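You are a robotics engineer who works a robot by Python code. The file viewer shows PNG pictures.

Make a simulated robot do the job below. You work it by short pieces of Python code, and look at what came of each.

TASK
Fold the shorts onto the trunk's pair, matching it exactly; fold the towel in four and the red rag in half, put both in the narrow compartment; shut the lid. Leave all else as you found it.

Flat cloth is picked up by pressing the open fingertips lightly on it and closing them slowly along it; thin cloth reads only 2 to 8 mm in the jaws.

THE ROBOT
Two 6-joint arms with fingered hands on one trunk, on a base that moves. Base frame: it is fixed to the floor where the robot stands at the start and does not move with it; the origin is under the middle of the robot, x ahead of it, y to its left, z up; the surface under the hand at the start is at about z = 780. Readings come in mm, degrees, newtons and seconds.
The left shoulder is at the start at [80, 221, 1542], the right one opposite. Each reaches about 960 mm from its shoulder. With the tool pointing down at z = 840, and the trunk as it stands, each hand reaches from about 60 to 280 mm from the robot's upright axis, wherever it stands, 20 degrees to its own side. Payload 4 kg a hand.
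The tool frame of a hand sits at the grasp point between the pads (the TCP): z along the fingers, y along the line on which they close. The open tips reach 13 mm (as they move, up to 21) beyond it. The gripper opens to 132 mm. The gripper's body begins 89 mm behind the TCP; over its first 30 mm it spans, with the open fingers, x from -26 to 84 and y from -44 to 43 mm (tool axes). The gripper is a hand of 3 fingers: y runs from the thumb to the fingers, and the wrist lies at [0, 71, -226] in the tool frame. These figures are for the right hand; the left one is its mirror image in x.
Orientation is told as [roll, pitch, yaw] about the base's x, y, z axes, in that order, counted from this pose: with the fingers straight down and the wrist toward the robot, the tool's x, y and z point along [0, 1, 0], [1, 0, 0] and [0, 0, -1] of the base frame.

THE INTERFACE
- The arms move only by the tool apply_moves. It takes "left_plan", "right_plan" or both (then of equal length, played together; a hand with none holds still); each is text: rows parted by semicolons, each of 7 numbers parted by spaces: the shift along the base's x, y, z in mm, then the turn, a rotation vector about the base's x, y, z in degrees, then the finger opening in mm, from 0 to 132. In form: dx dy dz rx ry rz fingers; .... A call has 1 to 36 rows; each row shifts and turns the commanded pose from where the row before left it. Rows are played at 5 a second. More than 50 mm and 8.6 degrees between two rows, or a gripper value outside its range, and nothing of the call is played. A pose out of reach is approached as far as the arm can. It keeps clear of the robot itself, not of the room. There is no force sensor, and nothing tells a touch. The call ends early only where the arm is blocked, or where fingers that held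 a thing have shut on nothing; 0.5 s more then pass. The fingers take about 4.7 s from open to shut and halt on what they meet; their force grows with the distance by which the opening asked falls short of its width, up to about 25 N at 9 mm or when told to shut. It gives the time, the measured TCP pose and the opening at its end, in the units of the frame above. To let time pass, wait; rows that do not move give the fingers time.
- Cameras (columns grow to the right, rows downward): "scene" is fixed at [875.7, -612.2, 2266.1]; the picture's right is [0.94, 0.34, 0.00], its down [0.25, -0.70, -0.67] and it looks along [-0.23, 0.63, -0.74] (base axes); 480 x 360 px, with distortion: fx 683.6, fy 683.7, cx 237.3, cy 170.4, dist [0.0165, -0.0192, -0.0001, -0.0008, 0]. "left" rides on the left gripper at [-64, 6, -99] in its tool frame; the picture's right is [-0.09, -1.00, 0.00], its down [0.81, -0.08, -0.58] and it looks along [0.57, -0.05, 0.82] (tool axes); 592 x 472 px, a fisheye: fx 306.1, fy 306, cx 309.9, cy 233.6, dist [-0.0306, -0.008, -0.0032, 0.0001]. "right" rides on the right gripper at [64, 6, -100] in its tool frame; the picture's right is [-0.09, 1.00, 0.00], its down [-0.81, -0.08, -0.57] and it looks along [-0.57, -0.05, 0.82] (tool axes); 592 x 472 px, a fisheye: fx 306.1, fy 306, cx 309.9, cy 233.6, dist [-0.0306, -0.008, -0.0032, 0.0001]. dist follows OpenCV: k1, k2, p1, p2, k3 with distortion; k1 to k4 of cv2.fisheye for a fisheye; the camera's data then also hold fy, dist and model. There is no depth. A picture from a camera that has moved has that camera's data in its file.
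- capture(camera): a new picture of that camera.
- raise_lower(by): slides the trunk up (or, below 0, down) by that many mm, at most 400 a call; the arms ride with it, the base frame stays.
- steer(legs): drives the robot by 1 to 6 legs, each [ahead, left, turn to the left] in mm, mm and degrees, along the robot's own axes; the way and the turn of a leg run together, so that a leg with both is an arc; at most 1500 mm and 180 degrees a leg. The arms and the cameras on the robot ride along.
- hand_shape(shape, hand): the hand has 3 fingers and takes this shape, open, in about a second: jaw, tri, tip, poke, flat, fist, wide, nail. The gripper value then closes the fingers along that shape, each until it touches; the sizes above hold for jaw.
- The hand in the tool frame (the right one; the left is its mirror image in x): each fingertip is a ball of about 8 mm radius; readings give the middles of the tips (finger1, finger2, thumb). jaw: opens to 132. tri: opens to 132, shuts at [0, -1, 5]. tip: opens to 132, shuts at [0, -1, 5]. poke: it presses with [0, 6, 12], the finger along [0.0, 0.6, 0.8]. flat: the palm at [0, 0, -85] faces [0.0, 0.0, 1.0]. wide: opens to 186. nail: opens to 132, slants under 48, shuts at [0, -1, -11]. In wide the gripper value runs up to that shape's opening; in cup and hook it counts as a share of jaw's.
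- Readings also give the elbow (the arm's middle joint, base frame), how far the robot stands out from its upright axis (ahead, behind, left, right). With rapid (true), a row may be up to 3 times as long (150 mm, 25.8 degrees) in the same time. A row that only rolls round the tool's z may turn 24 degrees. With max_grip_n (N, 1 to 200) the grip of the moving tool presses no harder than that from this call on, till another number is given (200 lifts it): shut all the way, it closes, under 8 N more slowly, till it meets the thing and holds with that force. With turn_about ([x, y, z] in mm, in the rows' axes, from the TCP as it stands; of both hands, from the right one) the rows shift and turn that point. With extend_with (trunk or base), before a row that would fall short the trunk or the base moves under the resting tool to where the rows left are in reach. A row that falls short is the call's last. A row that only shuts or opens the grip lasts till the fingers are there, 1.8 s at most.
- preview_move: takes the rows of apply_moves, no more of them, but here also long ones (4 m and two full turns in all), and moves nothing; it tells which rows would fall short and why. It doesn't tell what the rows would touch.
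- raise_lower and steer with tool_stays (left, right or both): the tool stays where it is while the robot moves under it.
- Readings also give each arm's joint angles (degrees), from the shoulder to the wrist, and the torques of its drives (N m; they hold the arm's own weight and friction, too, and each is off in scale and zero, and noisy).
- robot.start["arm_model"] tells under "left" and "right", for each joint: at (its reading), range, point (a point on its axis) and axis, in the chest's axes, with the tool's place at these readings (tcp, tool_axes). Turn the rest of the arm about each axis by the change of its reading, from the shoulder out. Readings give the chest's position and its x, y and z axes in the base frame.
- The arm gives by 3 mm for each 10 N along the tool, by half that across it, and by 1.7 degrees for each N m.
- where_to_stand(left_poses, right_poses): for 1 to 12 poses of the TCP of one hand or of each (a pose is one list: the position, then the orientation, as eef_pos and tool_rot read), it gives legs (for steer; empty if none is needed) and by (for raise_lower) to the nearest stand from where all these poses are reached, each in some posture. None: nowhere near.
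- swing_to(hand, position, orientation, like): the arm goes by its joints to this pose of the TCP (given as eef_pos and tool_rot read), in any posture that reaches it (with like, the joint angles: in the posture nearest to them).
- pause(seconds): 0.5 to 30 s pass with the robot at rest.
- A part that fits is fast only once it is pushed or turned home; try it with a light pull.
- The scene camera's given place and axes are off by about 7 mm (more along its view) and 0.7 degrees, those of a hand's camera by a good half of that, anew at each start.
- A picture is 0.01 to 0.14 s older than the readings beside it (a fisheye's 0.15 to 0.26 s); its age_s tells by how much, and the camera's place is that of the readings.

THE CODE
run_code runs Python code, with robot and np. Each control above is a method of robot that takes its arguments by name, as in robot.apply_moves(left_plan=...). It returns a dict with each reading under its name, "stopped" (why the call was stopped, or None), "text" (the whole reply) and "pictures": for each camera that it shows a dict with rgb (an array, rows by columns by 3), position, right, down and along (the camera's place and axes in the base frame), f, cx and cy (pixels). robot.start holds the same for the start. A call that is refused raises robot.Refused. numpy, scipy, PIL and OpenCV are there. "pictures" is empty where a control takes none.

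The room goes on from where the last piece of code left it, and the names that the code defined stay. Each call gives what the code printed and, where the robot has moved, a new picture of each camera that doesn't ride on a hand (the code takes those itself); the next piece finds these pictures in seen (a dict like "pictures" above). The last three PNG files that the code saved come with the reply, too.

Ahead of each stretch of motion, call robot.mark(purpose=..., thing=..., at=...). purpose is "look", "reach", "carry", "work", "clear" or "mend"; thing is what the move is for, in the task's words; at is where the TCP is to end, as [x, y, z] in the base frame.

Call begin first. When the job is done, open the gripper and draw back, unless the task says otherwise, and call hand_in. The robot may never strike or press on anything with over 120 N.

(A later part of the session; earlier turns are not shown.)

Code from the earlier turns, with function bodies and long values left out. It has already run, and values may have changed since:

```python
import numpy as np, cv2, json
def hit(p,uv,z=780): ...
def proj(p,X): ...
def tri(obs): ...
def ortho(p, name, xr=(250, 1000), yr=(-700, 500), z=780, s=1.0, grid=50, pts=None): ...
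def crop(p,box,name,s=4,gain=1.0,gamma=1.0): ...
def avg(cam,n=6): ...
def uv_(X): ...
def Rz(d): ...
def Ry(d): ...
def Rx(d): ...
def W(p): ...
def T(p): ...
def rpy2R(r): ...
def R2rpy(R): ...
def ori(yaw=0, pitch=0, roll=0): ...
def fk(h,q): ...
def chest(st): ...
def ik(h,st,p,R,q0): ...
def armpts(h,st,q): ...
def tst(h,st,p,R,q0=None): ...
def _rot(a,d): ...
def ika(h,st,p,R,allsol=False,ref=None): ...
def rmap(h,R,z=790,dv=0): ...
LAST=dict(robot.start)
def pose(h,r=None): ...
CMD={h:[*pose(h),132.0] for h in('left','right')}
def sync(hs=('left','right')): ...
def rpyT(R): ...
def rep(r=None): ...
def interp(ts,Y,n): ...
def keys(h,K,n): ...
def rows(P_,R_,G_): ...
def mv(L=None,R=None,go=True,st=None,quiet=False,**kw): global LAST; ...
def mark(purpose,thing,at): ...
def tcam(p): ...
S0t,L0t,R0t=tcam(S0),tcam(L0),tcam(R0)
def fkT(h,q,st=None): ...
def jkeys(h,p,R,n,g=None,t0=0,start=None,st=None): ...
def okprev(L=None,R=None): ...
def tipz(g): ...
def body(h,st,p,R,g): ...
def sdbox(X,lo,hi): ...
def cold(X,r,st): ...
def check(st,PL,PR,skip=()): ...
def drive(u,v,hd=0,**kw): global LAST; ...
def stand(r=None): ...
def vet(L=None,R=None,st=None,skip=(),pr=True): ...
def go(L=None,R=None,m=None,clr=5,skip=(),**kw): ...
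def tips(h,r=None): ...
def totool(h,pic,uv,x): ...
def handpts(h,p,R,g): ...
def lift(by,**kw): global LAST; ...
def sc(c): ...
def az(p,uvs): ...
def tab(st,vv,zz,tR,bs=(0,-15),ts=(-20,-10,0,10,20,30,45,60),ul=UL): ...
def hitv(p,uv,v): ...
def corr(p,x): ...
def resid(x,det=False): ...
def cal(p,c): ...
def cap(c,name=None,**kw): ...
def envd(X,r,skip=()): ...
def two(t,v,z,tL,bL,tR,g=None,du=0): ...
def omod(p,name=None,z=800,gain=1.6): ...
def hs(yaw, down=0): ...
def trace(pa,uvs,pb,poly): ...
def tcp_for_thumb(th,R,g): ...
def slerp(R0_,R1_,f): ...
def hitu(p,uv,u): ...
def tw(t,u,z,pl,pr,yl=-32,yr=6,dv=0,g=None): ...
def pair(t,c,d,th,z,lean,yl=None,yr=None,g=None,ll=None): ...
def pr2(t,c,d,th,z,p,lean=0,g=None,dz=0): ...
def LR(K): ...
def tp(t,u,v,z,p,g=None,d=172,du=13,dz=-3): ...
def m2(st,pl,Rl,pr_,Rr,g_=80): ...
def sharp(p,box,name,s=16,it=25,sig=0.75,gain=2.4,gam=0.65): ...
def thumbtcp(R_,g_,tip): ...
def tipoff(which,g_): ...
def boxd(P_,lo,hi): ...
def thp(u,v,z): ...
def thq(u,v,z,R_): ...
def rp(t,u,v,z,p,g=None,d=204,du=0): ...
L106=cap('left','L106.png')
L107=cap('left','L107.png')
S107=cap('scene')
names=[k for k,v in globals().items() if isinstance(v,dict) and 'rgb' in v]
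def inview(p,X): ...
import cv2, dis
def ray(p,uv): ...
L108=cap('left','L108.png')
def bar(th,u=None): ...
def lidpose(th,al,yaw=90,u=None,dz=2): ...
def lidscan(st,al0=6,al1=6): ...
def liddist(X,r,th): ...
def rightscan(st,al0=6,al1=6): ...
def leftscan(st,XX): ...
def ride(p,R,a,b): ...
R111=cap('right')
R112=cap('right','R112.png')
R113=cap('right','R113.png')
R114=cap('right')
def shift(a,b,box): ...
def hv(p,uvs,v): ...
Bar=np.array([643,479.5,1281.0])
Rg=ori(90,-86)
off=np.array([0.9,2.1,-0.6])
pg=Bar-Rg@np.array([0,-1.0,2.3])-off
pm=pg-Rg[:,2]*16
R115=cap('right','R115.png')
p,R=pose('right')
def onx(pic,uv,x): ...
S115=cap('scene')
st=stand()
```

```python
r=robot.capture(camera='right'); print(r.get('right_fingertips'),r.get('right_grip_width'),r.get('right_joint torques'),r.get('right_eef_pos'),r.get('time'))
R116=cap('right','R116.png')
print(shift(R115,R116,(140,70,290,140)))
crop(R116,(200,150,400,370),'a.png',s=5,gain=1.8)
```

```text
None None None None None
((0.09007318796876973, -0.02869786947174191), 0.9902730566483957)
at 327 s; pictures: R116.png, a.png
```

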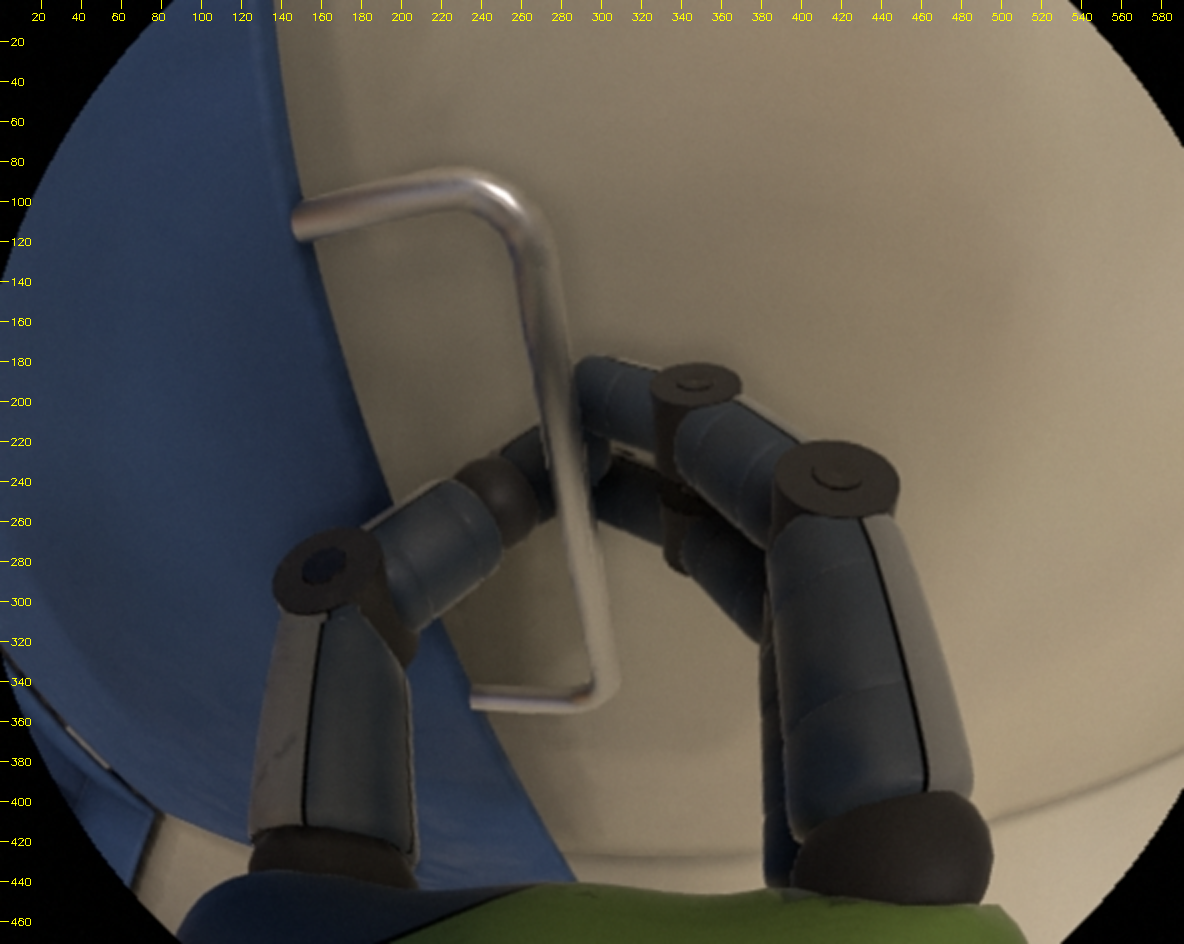

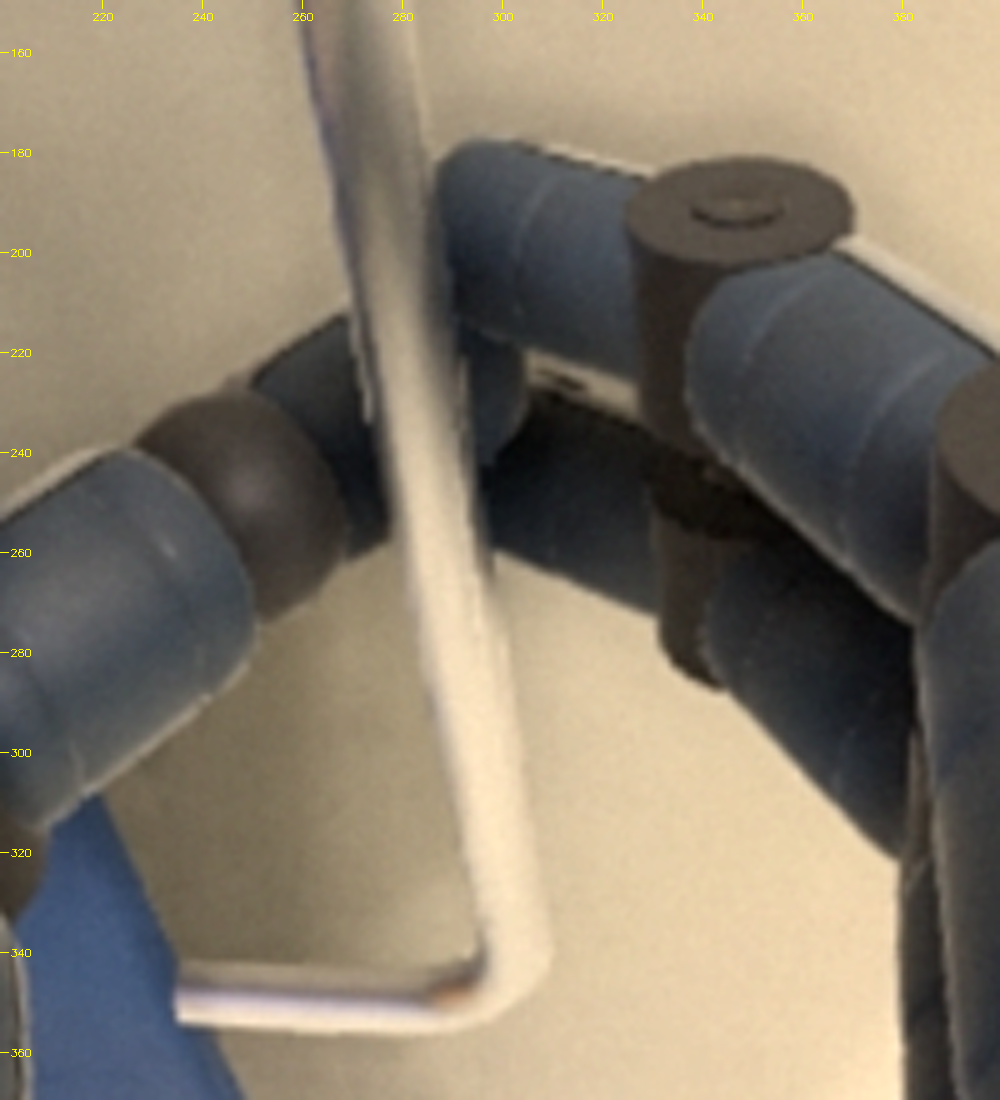

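```python
p,R=pose('right'); sync()
print(np.round(CMD['right'][0],1),np.round(p,1))
HV,HZ=442.,892.5
B0=p+R@np.array([0,-5,-17]); HR=np.hypot(B0[1]-HV,B0[2]-HZ); th0=np.degrees(np.arctan2(B0[2]-HZ,HV-B0[1])); HU=642.6
print(B0,HR,th0)
def hook(th,al,piv=(-4.,-16.),dr=0):
    R=ori(90,-(90-al)); a=np.radians(th)
    b=np.array([HU,HV-(HR+dr)*np.cos(a),HZ+(HR+dr)*np.sin(a)])
    return b-R@np.array([0,piv[0],piv[1]]),R
seq=[(91.5,9),(89.5,15),(87,21),(84,25),(81,26),(78.5,26)]
Rk=[(i+1,)+hook(th,al)+(0,) for i,(th,al) in enumerate(seq)]
vet(None,Rk,skip=('lid',)); okprev(None,Rk)
for k in Rk: print(np.round(k[1],1))
```

```text
[ 642.6  477.8 1281.5] [ 642.6  477.8 1281.5]
[ 642.50584193  460.45501318 1277.75699055] 385.6987636445592 92.74255029660806
{'mL': (17, 0), 'mR': (13, 6), 'arms': (232, 0), 'col': (47, 0), 'env': (-1, 'Rwalll', 0), 'step': [20.5, 6.0]}
[ 642.6  468.5 1279.5]
[ 642.6  455.1 1277.9]
[ 642.6  438.2 1275.7]
[ 642.6  417.9 1272.9]
[ 642.6  397.8 1270. ]
[ 642.6  381.2 1267. ]
at 327 s; pictures: scene
```

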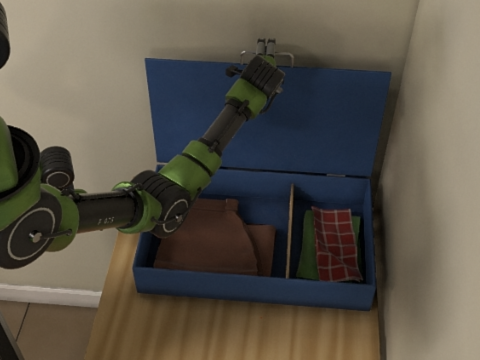

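```python
go(None,Rk,('work','lid',tuple(hook(0,8)[0])),skip=('lid','walll'))
R117=cap('right','R117.png'); print(LAST['right_fingertips'])
p,R=pose('right')
```

```text
{'mL': (17, 0), 'mR': (13, 6), 'arms': (232, 0), 'col': (47, 0), 'env': (75, 'Ltnear', 0), 'step': [20.5, 6.0]}
t 328.2 stopped stopped in row 2 (right hand): the held thing left the tool; the commanded pose is now the measured one stand (150.1, -99.6, 25.0, 1539.2)
  left [268.8 194.9 938.4] [  0.3 -37.1  24.3] dev [0. 0. 0.] grip 30.4 tipz [940.3 939.9 912.5] q [ -3. -49. 128.  -0. -82.   3.] tq [-2.1 -5.9  3.4 -0.1 -0.   0.1]
  right [ 642.7  468.8 1279.7] [ -0.9 -81.   90.8] dev [ 0.1 87.6 12.7] grip 0.0 tipz [1272.5 1272.2 1263.3] q [-33.  43.  69.  21. -76. -30.] tq [ 0.7 25.9  8.2  0.3  1.1  0.3]
time: 328.2
left_eef_pos: [209.2, 257.8, 938.4]
left_tool_rot: [0.3, -37.1, 39.3]
left_grip_width: 30.4
left_shape: jaw
left_fingertips: [[-12.5, 23.7, 5.5], [12.1, 22.2, 5.0], [-0.1, -24.2, 4.2]]
left_joint angles: [-3.3, -48.8, 0.0, 127.9, -0.2, -81.9, 2.9]
left_joint torques: [-2.06, -5.92, 0.2, 3.35, -0.13, -0.05, 0.12]
left_elbow: [-116.0, 9.0, 1264.0]
right_eef_pos: [499.5, 619.2, 1279.7]
right_tool_rot: [-0.9, -81.0, 105.8]
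right_grip_width: 0.0
right_shape: jaw
right_fingertips: [[11.9, 1.4, 3.4], [-11.1, 1.2, 4.5], [0.2, -8.3, 1.4]]
right_joint angles: [-33.2, 43.3, 0.0, 68.8, 20.8, -76.4, -30.3]
right_joint torques: [0.67, 25.88, 0.41, 8.18, 0.31, 1.07, 0.34]
right_elbow: [457.0, 9
[[11.9, 1.4, 3.4], [-11.1, 1.2, 4.5], [0.2, -8.3, 1.4]]
at 328 s; pictures: scene, R117.png
```

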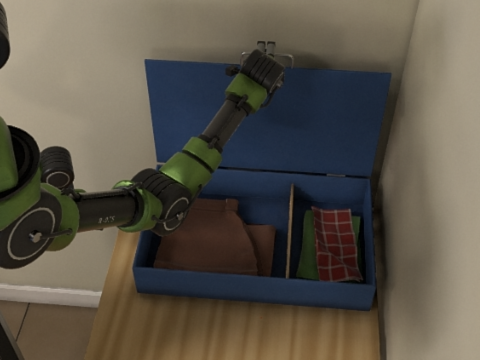

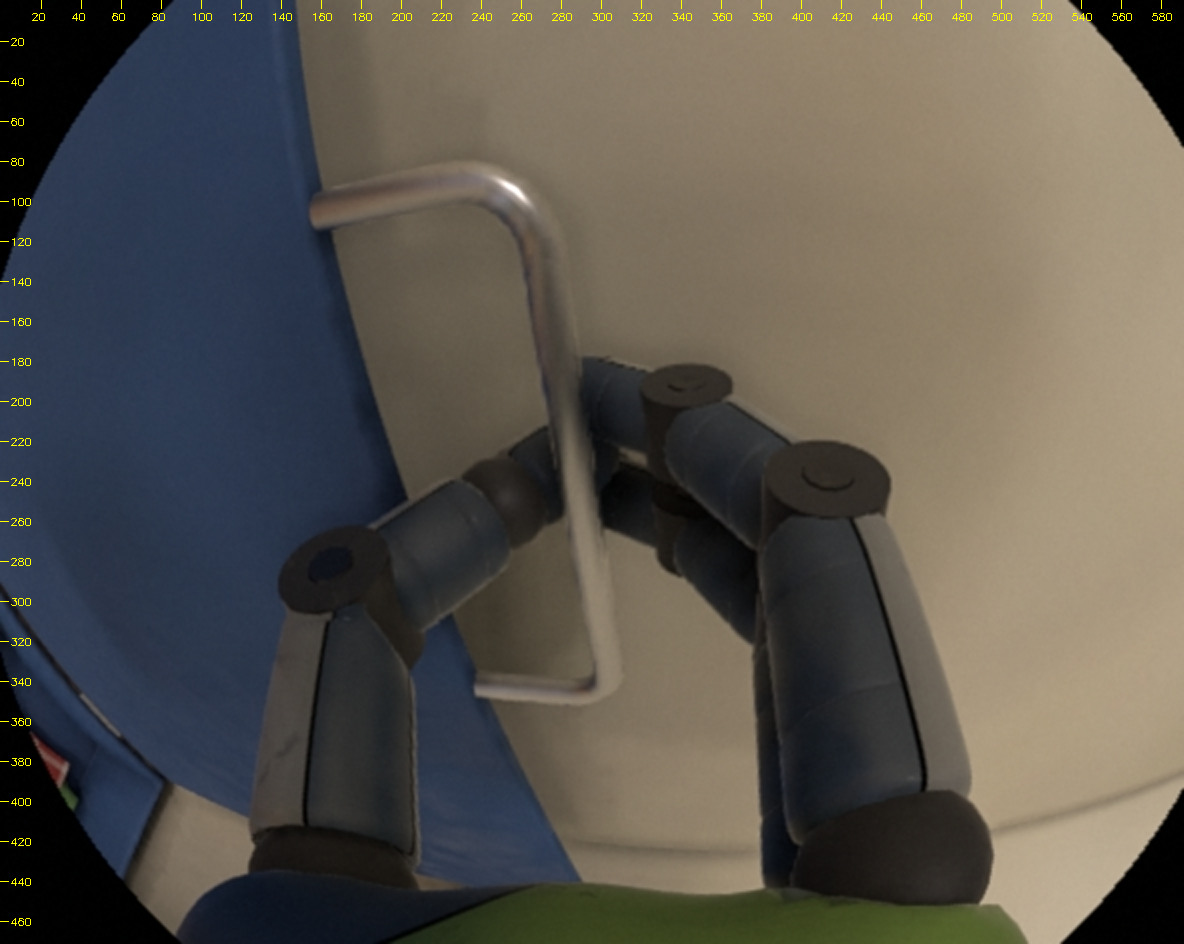

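```python
sync()
seq=[(89.5,15),(87,21),(84,25),(81,26),(78.5,26)]
Rk=[(i+1,)+hook(th,al)+(0,) for i,(th,al) in enumerate(seq)]
go(None,Rk,None,skip=('lid','walll'))
R118=cap('right','R118.png'); print(LAST['right_fingertips'])
p,R=pose('right')
```

```text
{'mL': (17, 0), 'mR': (13, 5), 'arms': (233, 0), 'col': (47, 0), 'env': (75, 'Ltnear', 0), 'step': [20.5, 6.0]}
t 329.7 stopped None stand (150.1, -99.6, 25.0, 1539.2)
  left [268.9 194.4 938.5] [  0.3 -37.1  24.3] dev [ 0.1 -0.4  0.1] grip 30.4 tipz [940.4 940.  912.6] q [ -3. -49. 128.  -0. -82.   3.] tq [-2.1 -5.1  3.4 -0.2 -0.1 -0. ]
  right [ 642.6  381.3 1266.8] [ -0.3 -64.2  90.2] dev [-0.   0.  -0.2] grip 0.0 tipz [1255.5 1256.8 1254.4] q [ -31.   40.   83.   14. -102.  -29.] tq [ 0.9 25.2  8.1  0.5  1.1  0.2]
[[12.1, -2.2, 2.9], [-12.3, -0.8, 2.9], [0.0, -4.4, 0.9]]
at 330 s; pictures: scene, R118.png
```

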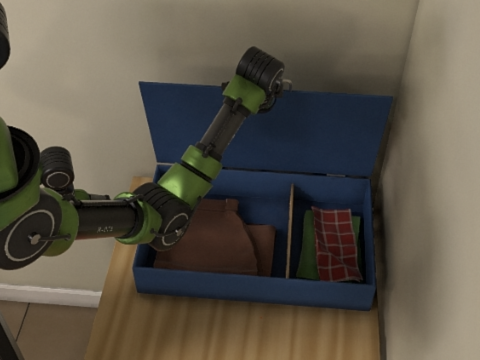

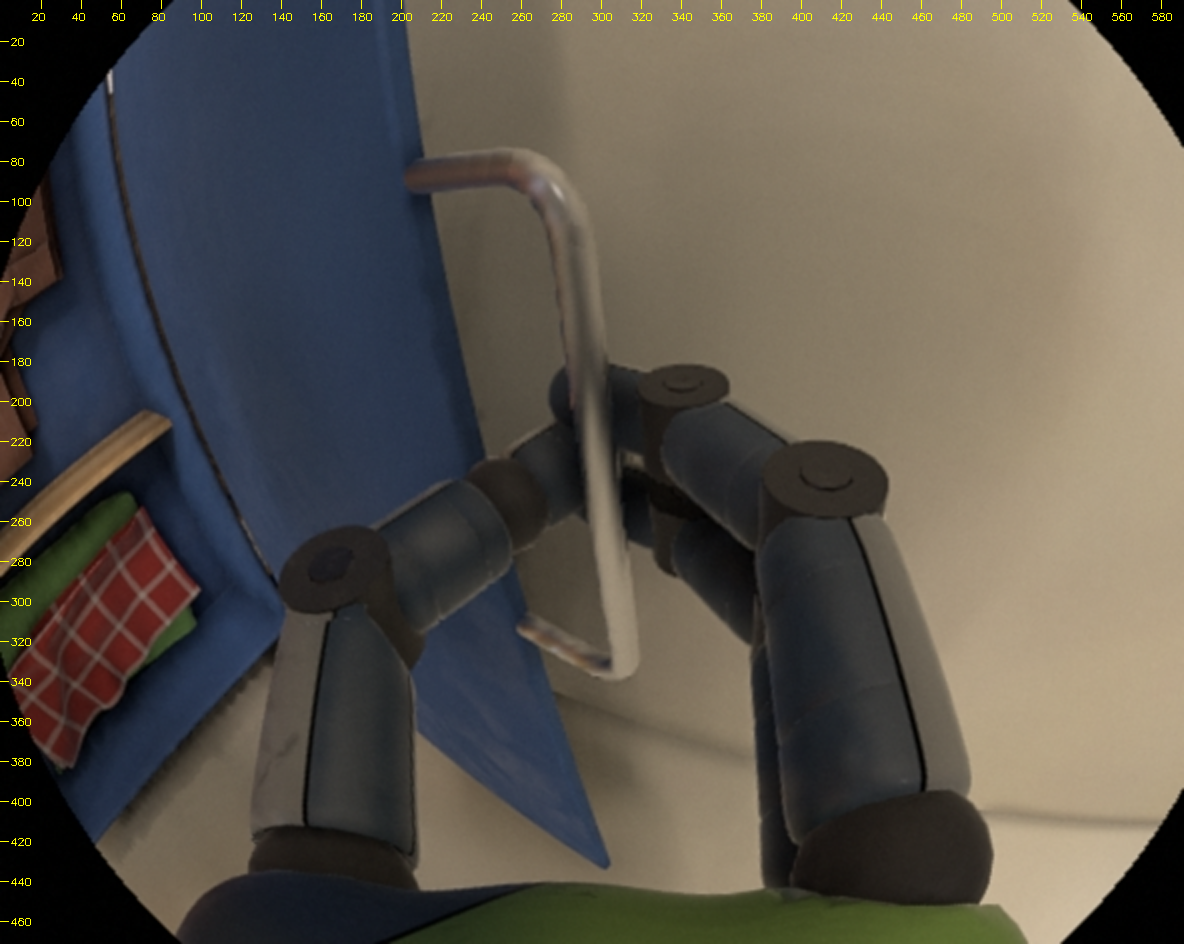

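```python
S118=cap('scene')
def barin(pic,far_top,far_foot,near_foot):
    for n,uv,x in [('far top',far_top,-60.5),('far foot',far_foot,-60.5),('near foot',near_foot,59.5)]:
        q=onx(pic,uv,x); w=p+R@q; print(n,np.round(q,1),np.round(w,1),'r',round(np.hypot(w[1]-HV,w[2]-HZ),1),'th',round(np.degrees(np.arctan2(w[2]-HZ,HV-w[1])),1))
barin(R118,(312,335),(262,312),(207,88))
print('corner',np.round(hitu(R118,[(303,433)],937.5),1))
crop(S118,(130,60,410,130),'b.png',s=5,gain=1.5)
```

```text
far top [-60.5   1.7  -9.6] [ 703.1  373.3 1272.7] r 386.3 th 79.8
far foot [-60.5 -26.3   7.5] [ 703.1  376.5 1240. ] r 353.6 th 79.3
near foot [ 59.5 -21.5  -5.9] [ 583.1  366.7 1249.8] r 365.2 th 78.1
corner [[ 938.  376. 1238.]]
at 330 s; pictures: b.png
```

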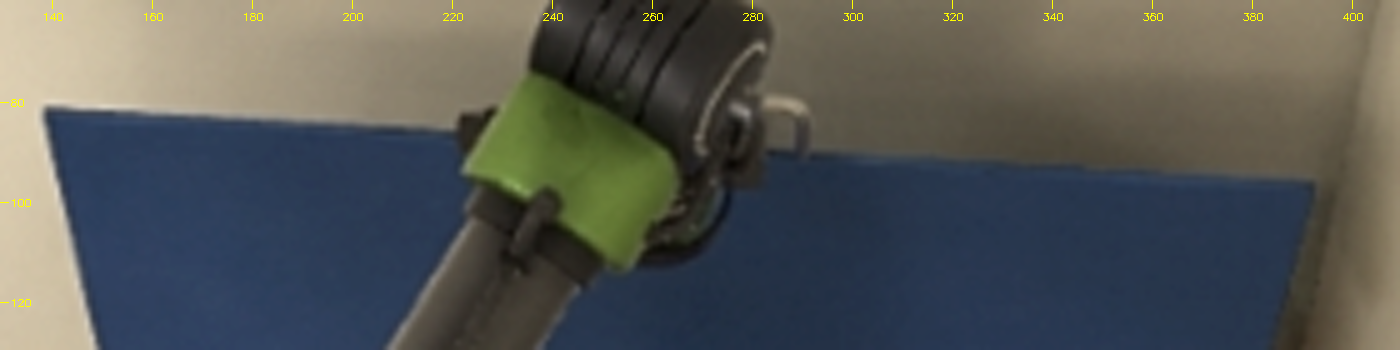

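```python
B=p+R@np.array([0,-0.3,-9.6]); HR=np.hypot(B[1]-HV,B[2]-HZ); th1=np.degrees(np.arctan2(B[2]-HZ,HV-B[1])); print(HR,th1)
ths=[77,72.5,67,61,55,49,43,37,31,25,19.5,15,12]
Rk=[(i+1,)+hook(th,np.interp(th,[0,25,45,60,72,80],[8,10,15,21,25,26]),piv=(-0.3,-9.6),dr=-1.5*(1-th/80))+(0,) for i,th in enumerate(ths)]
okprev(None,Rk)
go(None,Rk,('work','lid',tuple(hook(0,8,piv=(-0.3,-9.6))[0])),skip=('lid',))
R119=cap('right','R119.png'); S119=cap('scene'); print(LAST['right_fingertips'])
p,R=pose('right')
```

```text
384.53952936221407 79.58841394073966
{'mL': (17, 0), 'mR': (10, 2), 'arms': (239, 0), 'col': (47, 0), 'env': (61, 'Rtfront', 13), 'step': [40.0, 2.4]}
t 333.1 stopped None stand (150.1, -99.6, 25.0, 1539.2)
  left [269.1 194.7 938.3] [  0.3 -37.1  24.3] dev [ 0.3 -0.2 -0.1] grip 30.4 tipz [940.2 939.8 912.4] q [ -3. -49. 128.  -0. -82.   3.] tq [-2.4 -5.8  2.9 -0.1 -0.   0. ]
  right [642.   76.9 969.2] [  0.1 -81.2  90.1] dev [-0.6  0.2 -1.8] grip 1.7 tipz [957.9 959.3 953.5] q [  3.  -3.  84.  41. -69. -79.] tq [ 1.7 11.9  8.3  1.   0.5  0.2]
[[11.9, -3.0, 2.4], [-11.8, -1.6, 2.1], [0.0, -7.6, 1.3]]
at 333 s; pictures: scene, R119.png
```

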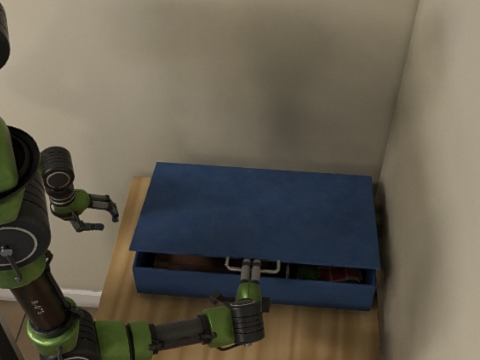

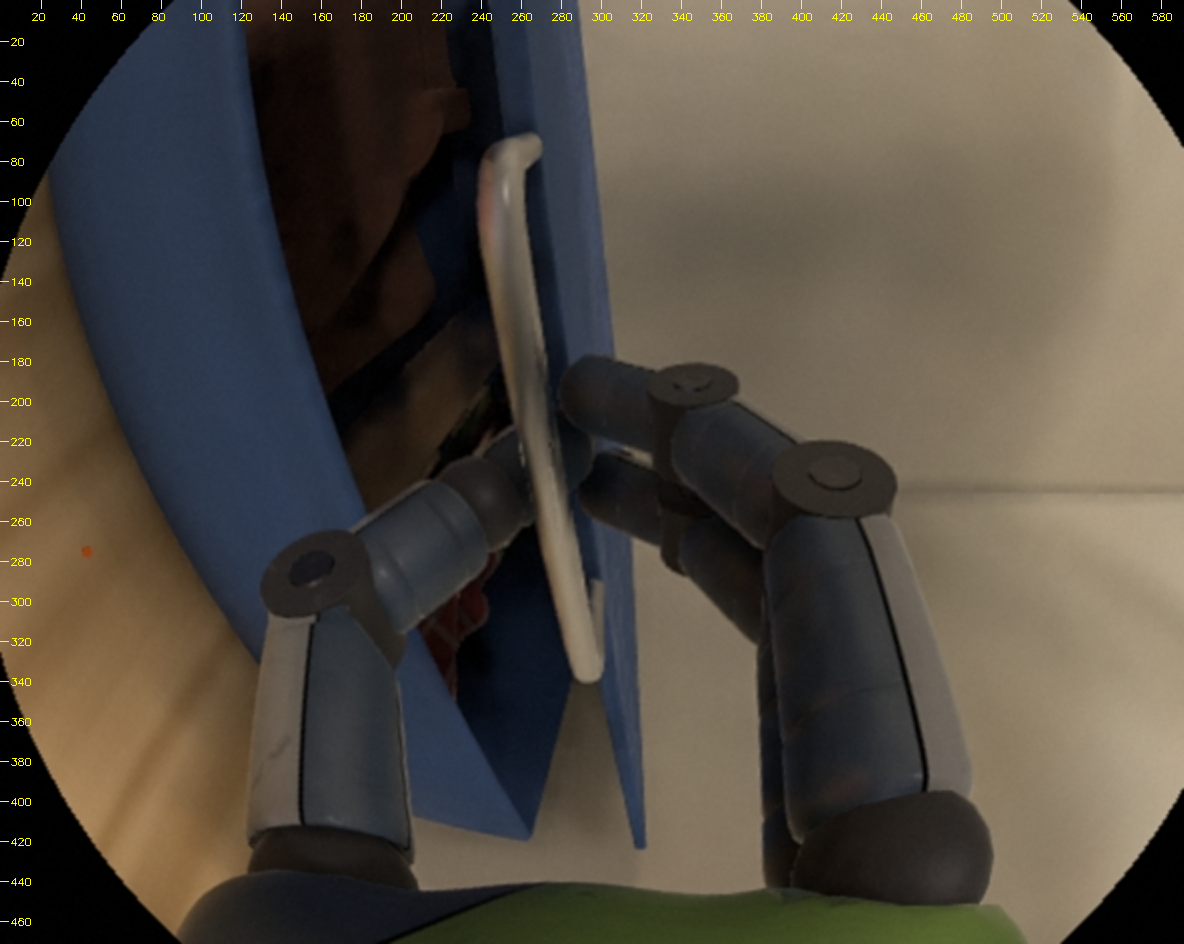

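```python
barin(R119,(293,338),(297,291),(262,73))
print('lid corner',np.round(hitu(R119,[(319,423.5)],937.5),1),'rim corner',np.round(hitu(R119,[(264,418.5)],936),1))
d=hit(R119,[(42.5,275)],781)[0]; print(d,hit(R111,[(100,250)],781))
uv=np.array(proj(S107,d)).ravel(); print(uv)
x,y=int(uv[0]),int(uv[1])
crop(S0t,(x-30,y-25,x+30,y+25),'a.png',s=10,gain=1.2); crop(S107,(x-30,y-25,x+30,y+25),'b.png',s=10,gain=1.2)
for k in names:
    if k[0] in 'LR' and k not in('R0','L0'):
        r=inview(globals()[k],d)
        if r is not None and r[1]<420: print(k,r,end='; ')
```

```text
far top [-60.5  -8.1 -10.8] [702.5  65.1 962.8] r 383.4 th 10.6
far foot [-60.5  -7.2  23. ] [702.4  98.7 958.5] r 349.6 th 10.9
near foot [59.5 -6.9 17.4] [582.4  92.8 959.7] r 355.6 th 10.9
lid corner [[938.  98. 956.]] rim corner [[936.  94. 889.]]
[667.78667305  50.99686858 781.        ] [[666.87292971  46.77872636 781.        ]]
[260.43710686 316.68478978]
L0t (array([501., 156.]), 330); L1 (array([330., 130.]), 368); L8 (array([367., 434.]), 404); R17 (array([591., 117.]), 295); R18 (array([436.,  84.]), 226); R20 (array([392.,  71.]), 307); R21 (array([585.,  82.]), 236); L0c (array([502., 155.]), 333); L1c (array([333., 128.]), 372); L8c (array([369., 432.]), 405); R23 (array([221., 193.]), 362); L24 (array([226., 321.]), 368); L25 (array([197., 395.]), 320); L26 (array([218., 310.]), 378); L33 (array([367., 208.]), 309); L37 (array([161., 163.]), 345); L38 (array([ 69., 246.]), 221); L39 (array([ 67., 248.]), 220); L40 (array([158., 167.]), 334); L42 (array([463., 238.]), 200); L43 (array([258., 206.]), 185); L44 (array([361., 183.]), 223); L46 (array([315., 256.]), 163); L49 (array([314., 261.]), 160); R50 (array([ 0., 93.]), 302); R51 (array([ 73., 332.]), 355); R52 (array([112., 373.]),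 290); R53 (array([133., 366.]), 278); R55 (array([134., 366.]), 278); R56 (array([ 97., 347.]), 320); R61 (array([115., 349.]), 299); R64 (array([ 92., 174.]), 267); R67 (array([154., 406.]), 281); R68 (array([147., 398.]), 273); R69 (array([150., 359.]), 300); L72 (array([380., 449.]), 355); L73 (array([238., 117.]), 407); R77 (array([126., 273.]), 352); R78 (array([130., 353.]), 261); R106 (array([130., 353.]), 261); R107 (array([129., 310.]), 293);
at 333 s; pictures: a.png, b.png
```

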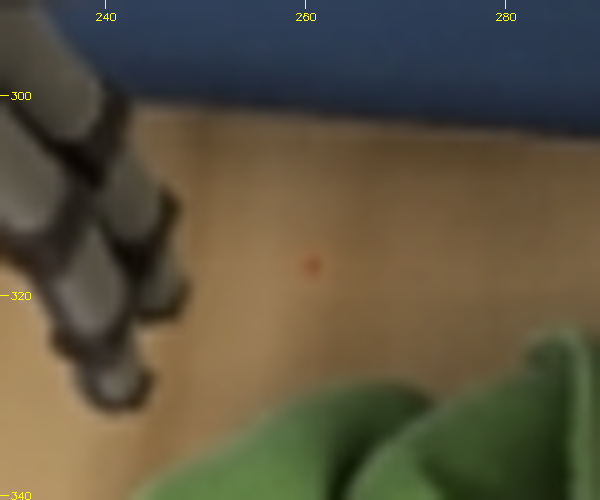

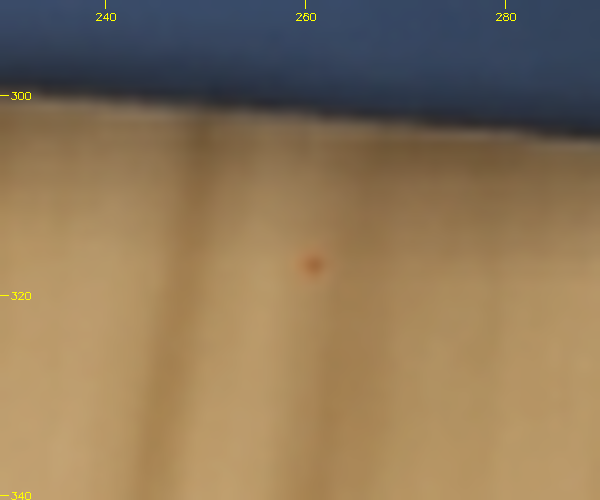

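```python
ths=[9,6,3.6,2.1,1.1,0.4,-0.2]
Rk=[(i+1,)+hook(th,8.5,piv=(-0.3,-9.6),dr=-1.3)+(0,) for i,th in enumerate(ths)]
go(None,Rk,None,skip=('lid',))
R120=cap('right','R120.png'); S120=cap('scene'); print(LAST['right_fingertips'])
p,R=pose('right')
```

```text
{'mL': (17, 0), 'mR': (46, 0), 'arms': (319, 3), 'col': (47, 0), 'env': (12, 'Rtfront', 7), 'step': [20.1, 0.5]}
t 335.2 stopped None stand (150.1, -99.6, 25.0, 1539.3)
  left [268.9 193.9 938.6] [  0.3 -37.1  24.3] dev [ 0.1 -0.9  0.2] grip 30.4 tipz [940.5 940.1 912.7] q [ -3. -49. 128.  -0. -82.   3.] tq [-2.  -5.2  3.3  0.  -0.   0.1]
  right [642.8  67.2 891. ] [ -0.2 -81.6  90.4] dev [ 0.2 -1.1  1. ] grip 5.3 tipz [881.7 882.1 878.1] q [  4.   2.  64.  46. -59. -92.] tq [ 0.3 11.3  6.   0.2  0.5  0.4]
[[12.2, -1.0, 2.0], [-12.3, -0.6, 2.2], [-0.3, -5.1, -1.0]]
at 335 s; pictures: scene, R120.png
```

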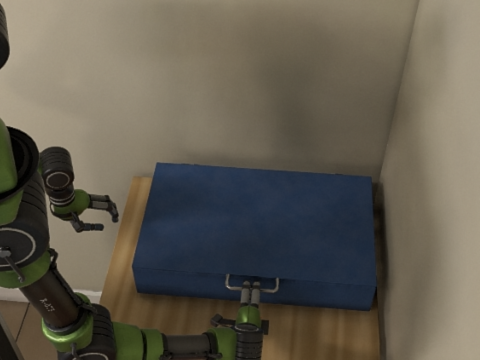

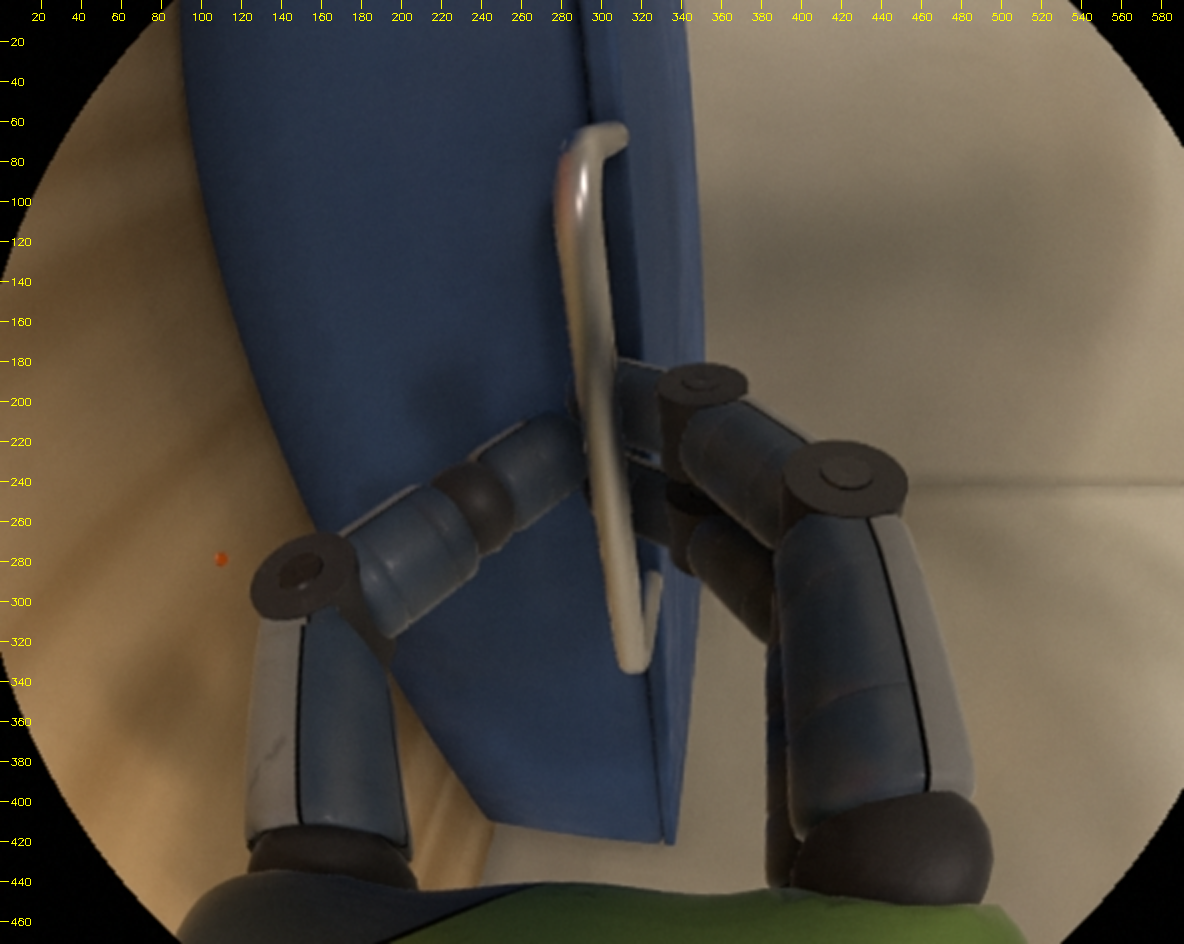

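```python
p0,R0_=CMD['right'][0].copy(),CMD['right'][1].copy()
z=R0_[:,2]
Rk=[(1,p0,R0_,28),(3,p0-z*36+np.array([0,0,1]),R0_,34),(7,np.array([612,-50,935.]),ori(80,-76),60)]
go(None,Rk,('clear','lid',(612,-50,935)),skip=('lid',))
R121=cap('right','R121.png'); S121=cap('scene'); L121=cap('left','L121.png')
crop(S121,(110,140,400,340),'a.png',s=4,gain=1.4)
```

```text
{'mL': (17, 0), 'mR': (43, 7), 'arms': (315, 7), 'col': (42, 7), 'env': (12, 'Rtfront', 0), 'step': [32.0, 3.9]}
t 338.5 stopped None stand (150.1, -99.6, 25.0, 1539.2)
  left [268.6 193.6 938.8] [  0.4 -37.1  24.3] dev [-0.2 -1.3  0.4] grip 30.4 tipz [940.6 940.3 912.9] q [ -3. -49. 128.  -0. -82.   3.] tq [-2.6 -6.6  3.9 -0.1  0.   0.2]
  right [612.2 -50.6 935. ] [ -0.1 -76.1  80.2] dev [ 0.2 -0.6 -0. ] grip 59.1 tipz [962.5 962.3 887.6] q [ 21. -16.  93.  37. -72. -86.] tq [-0.   7.   6.6  0.7  0.5  0.3]
at 339 s; pictures: scene, R121.png, L121.png, a.png
```

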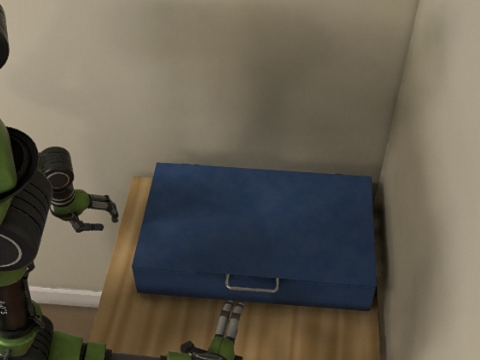

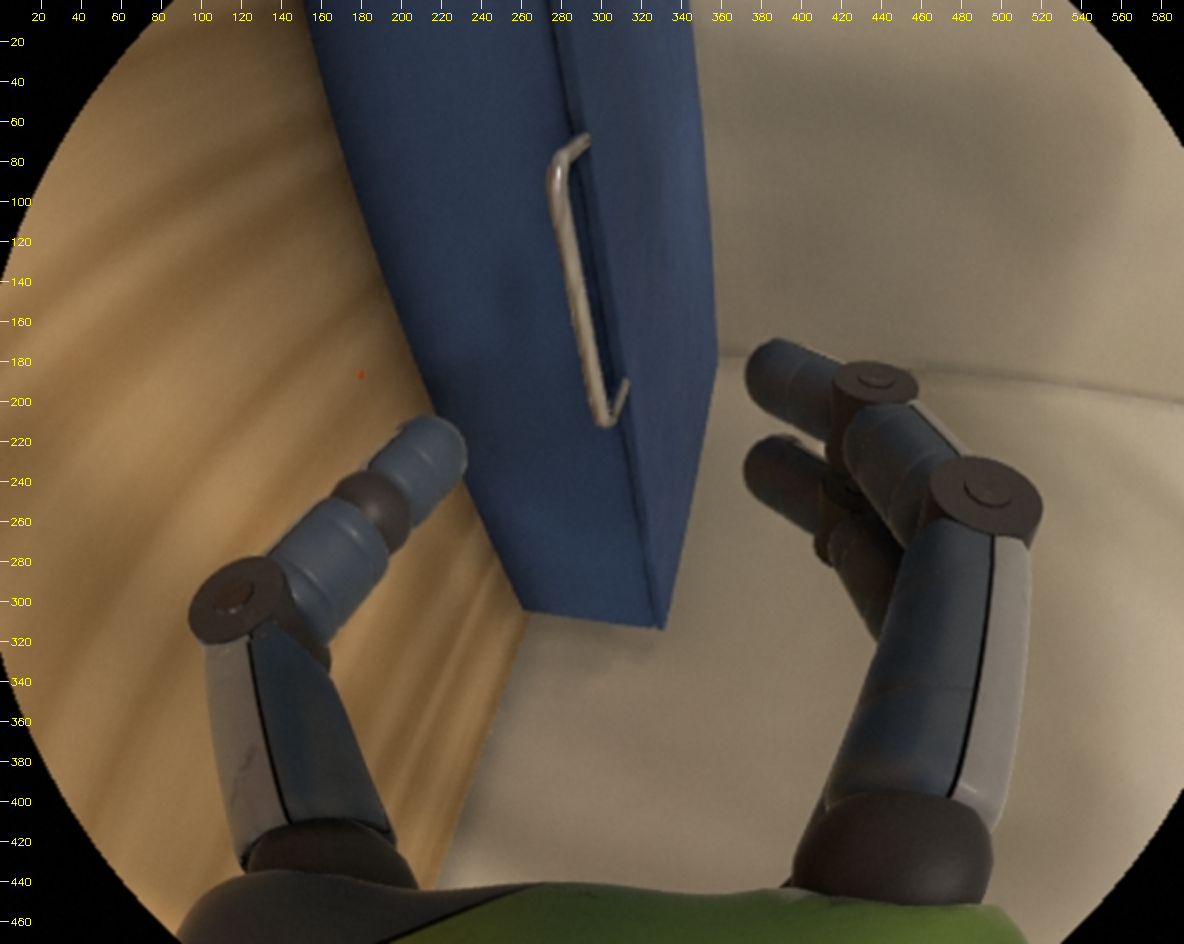

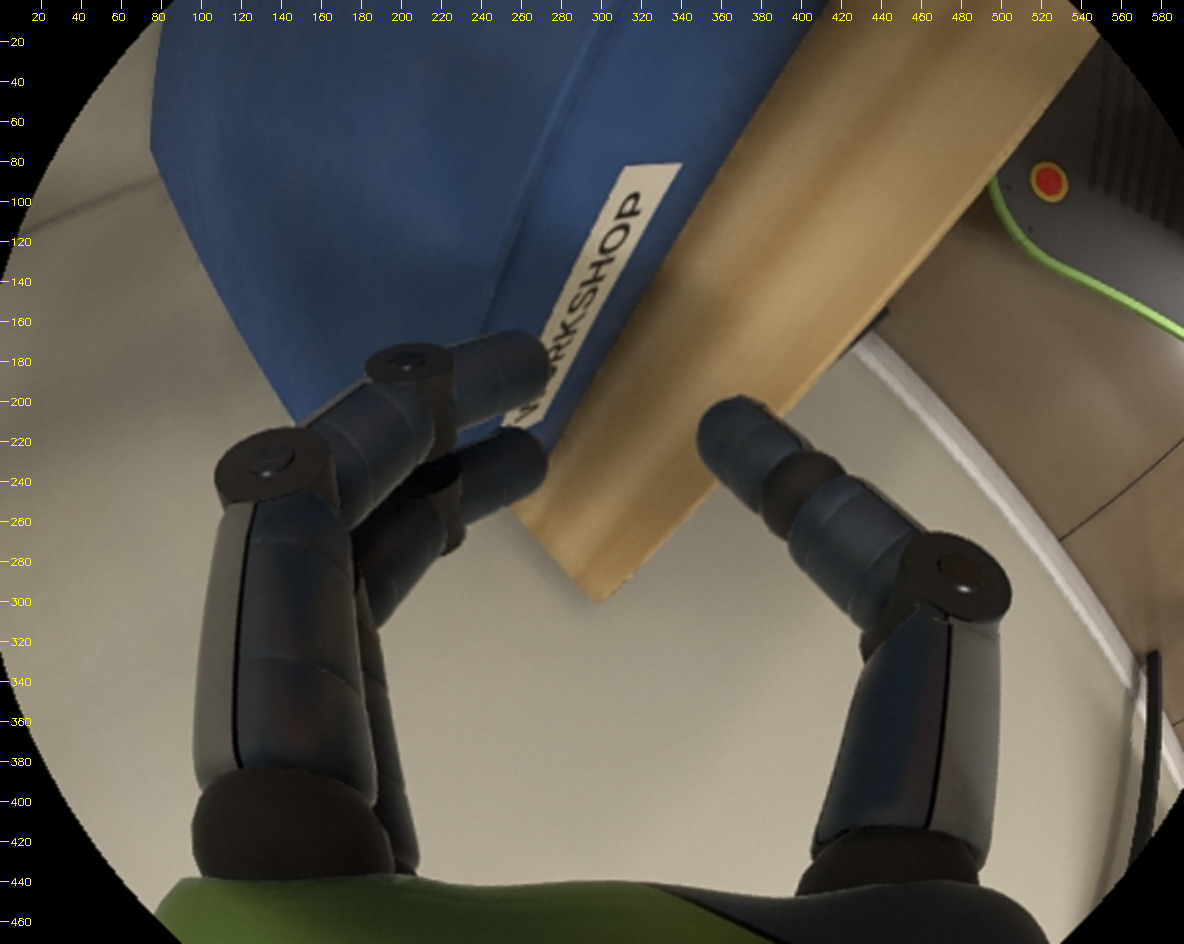

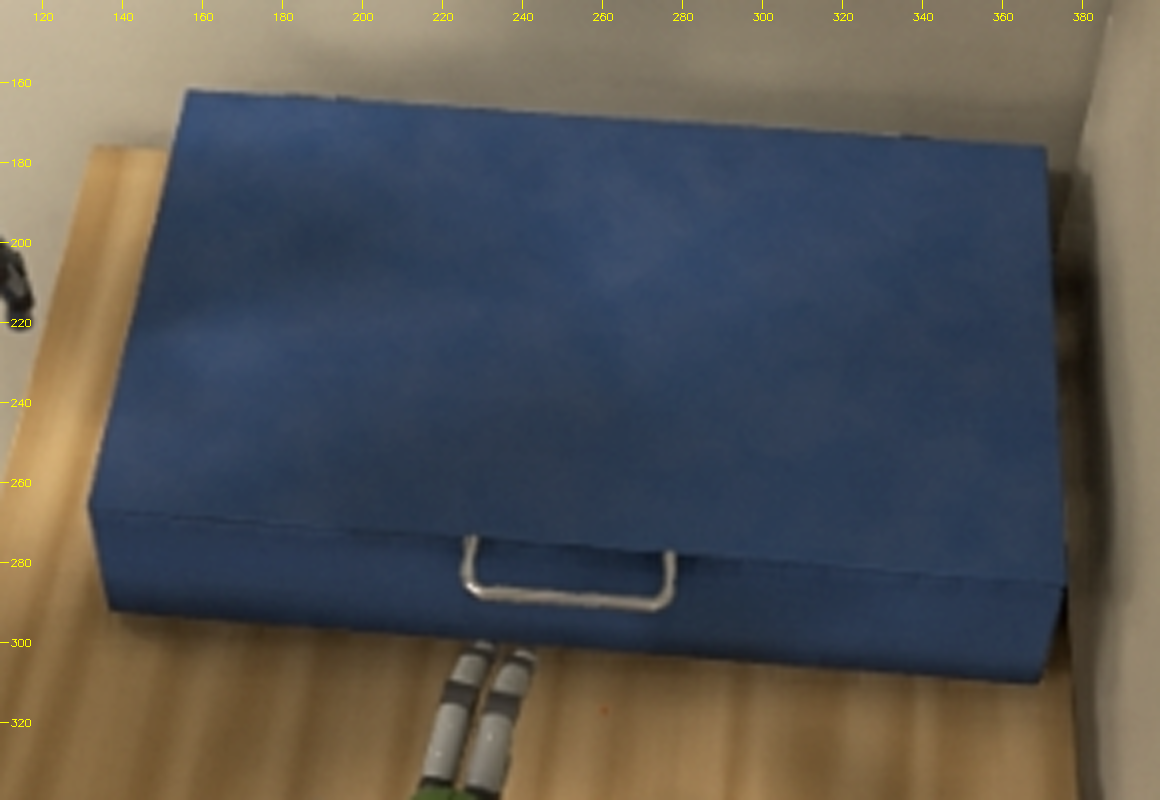

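Request:
hand_in()

```text
Handed in.
```

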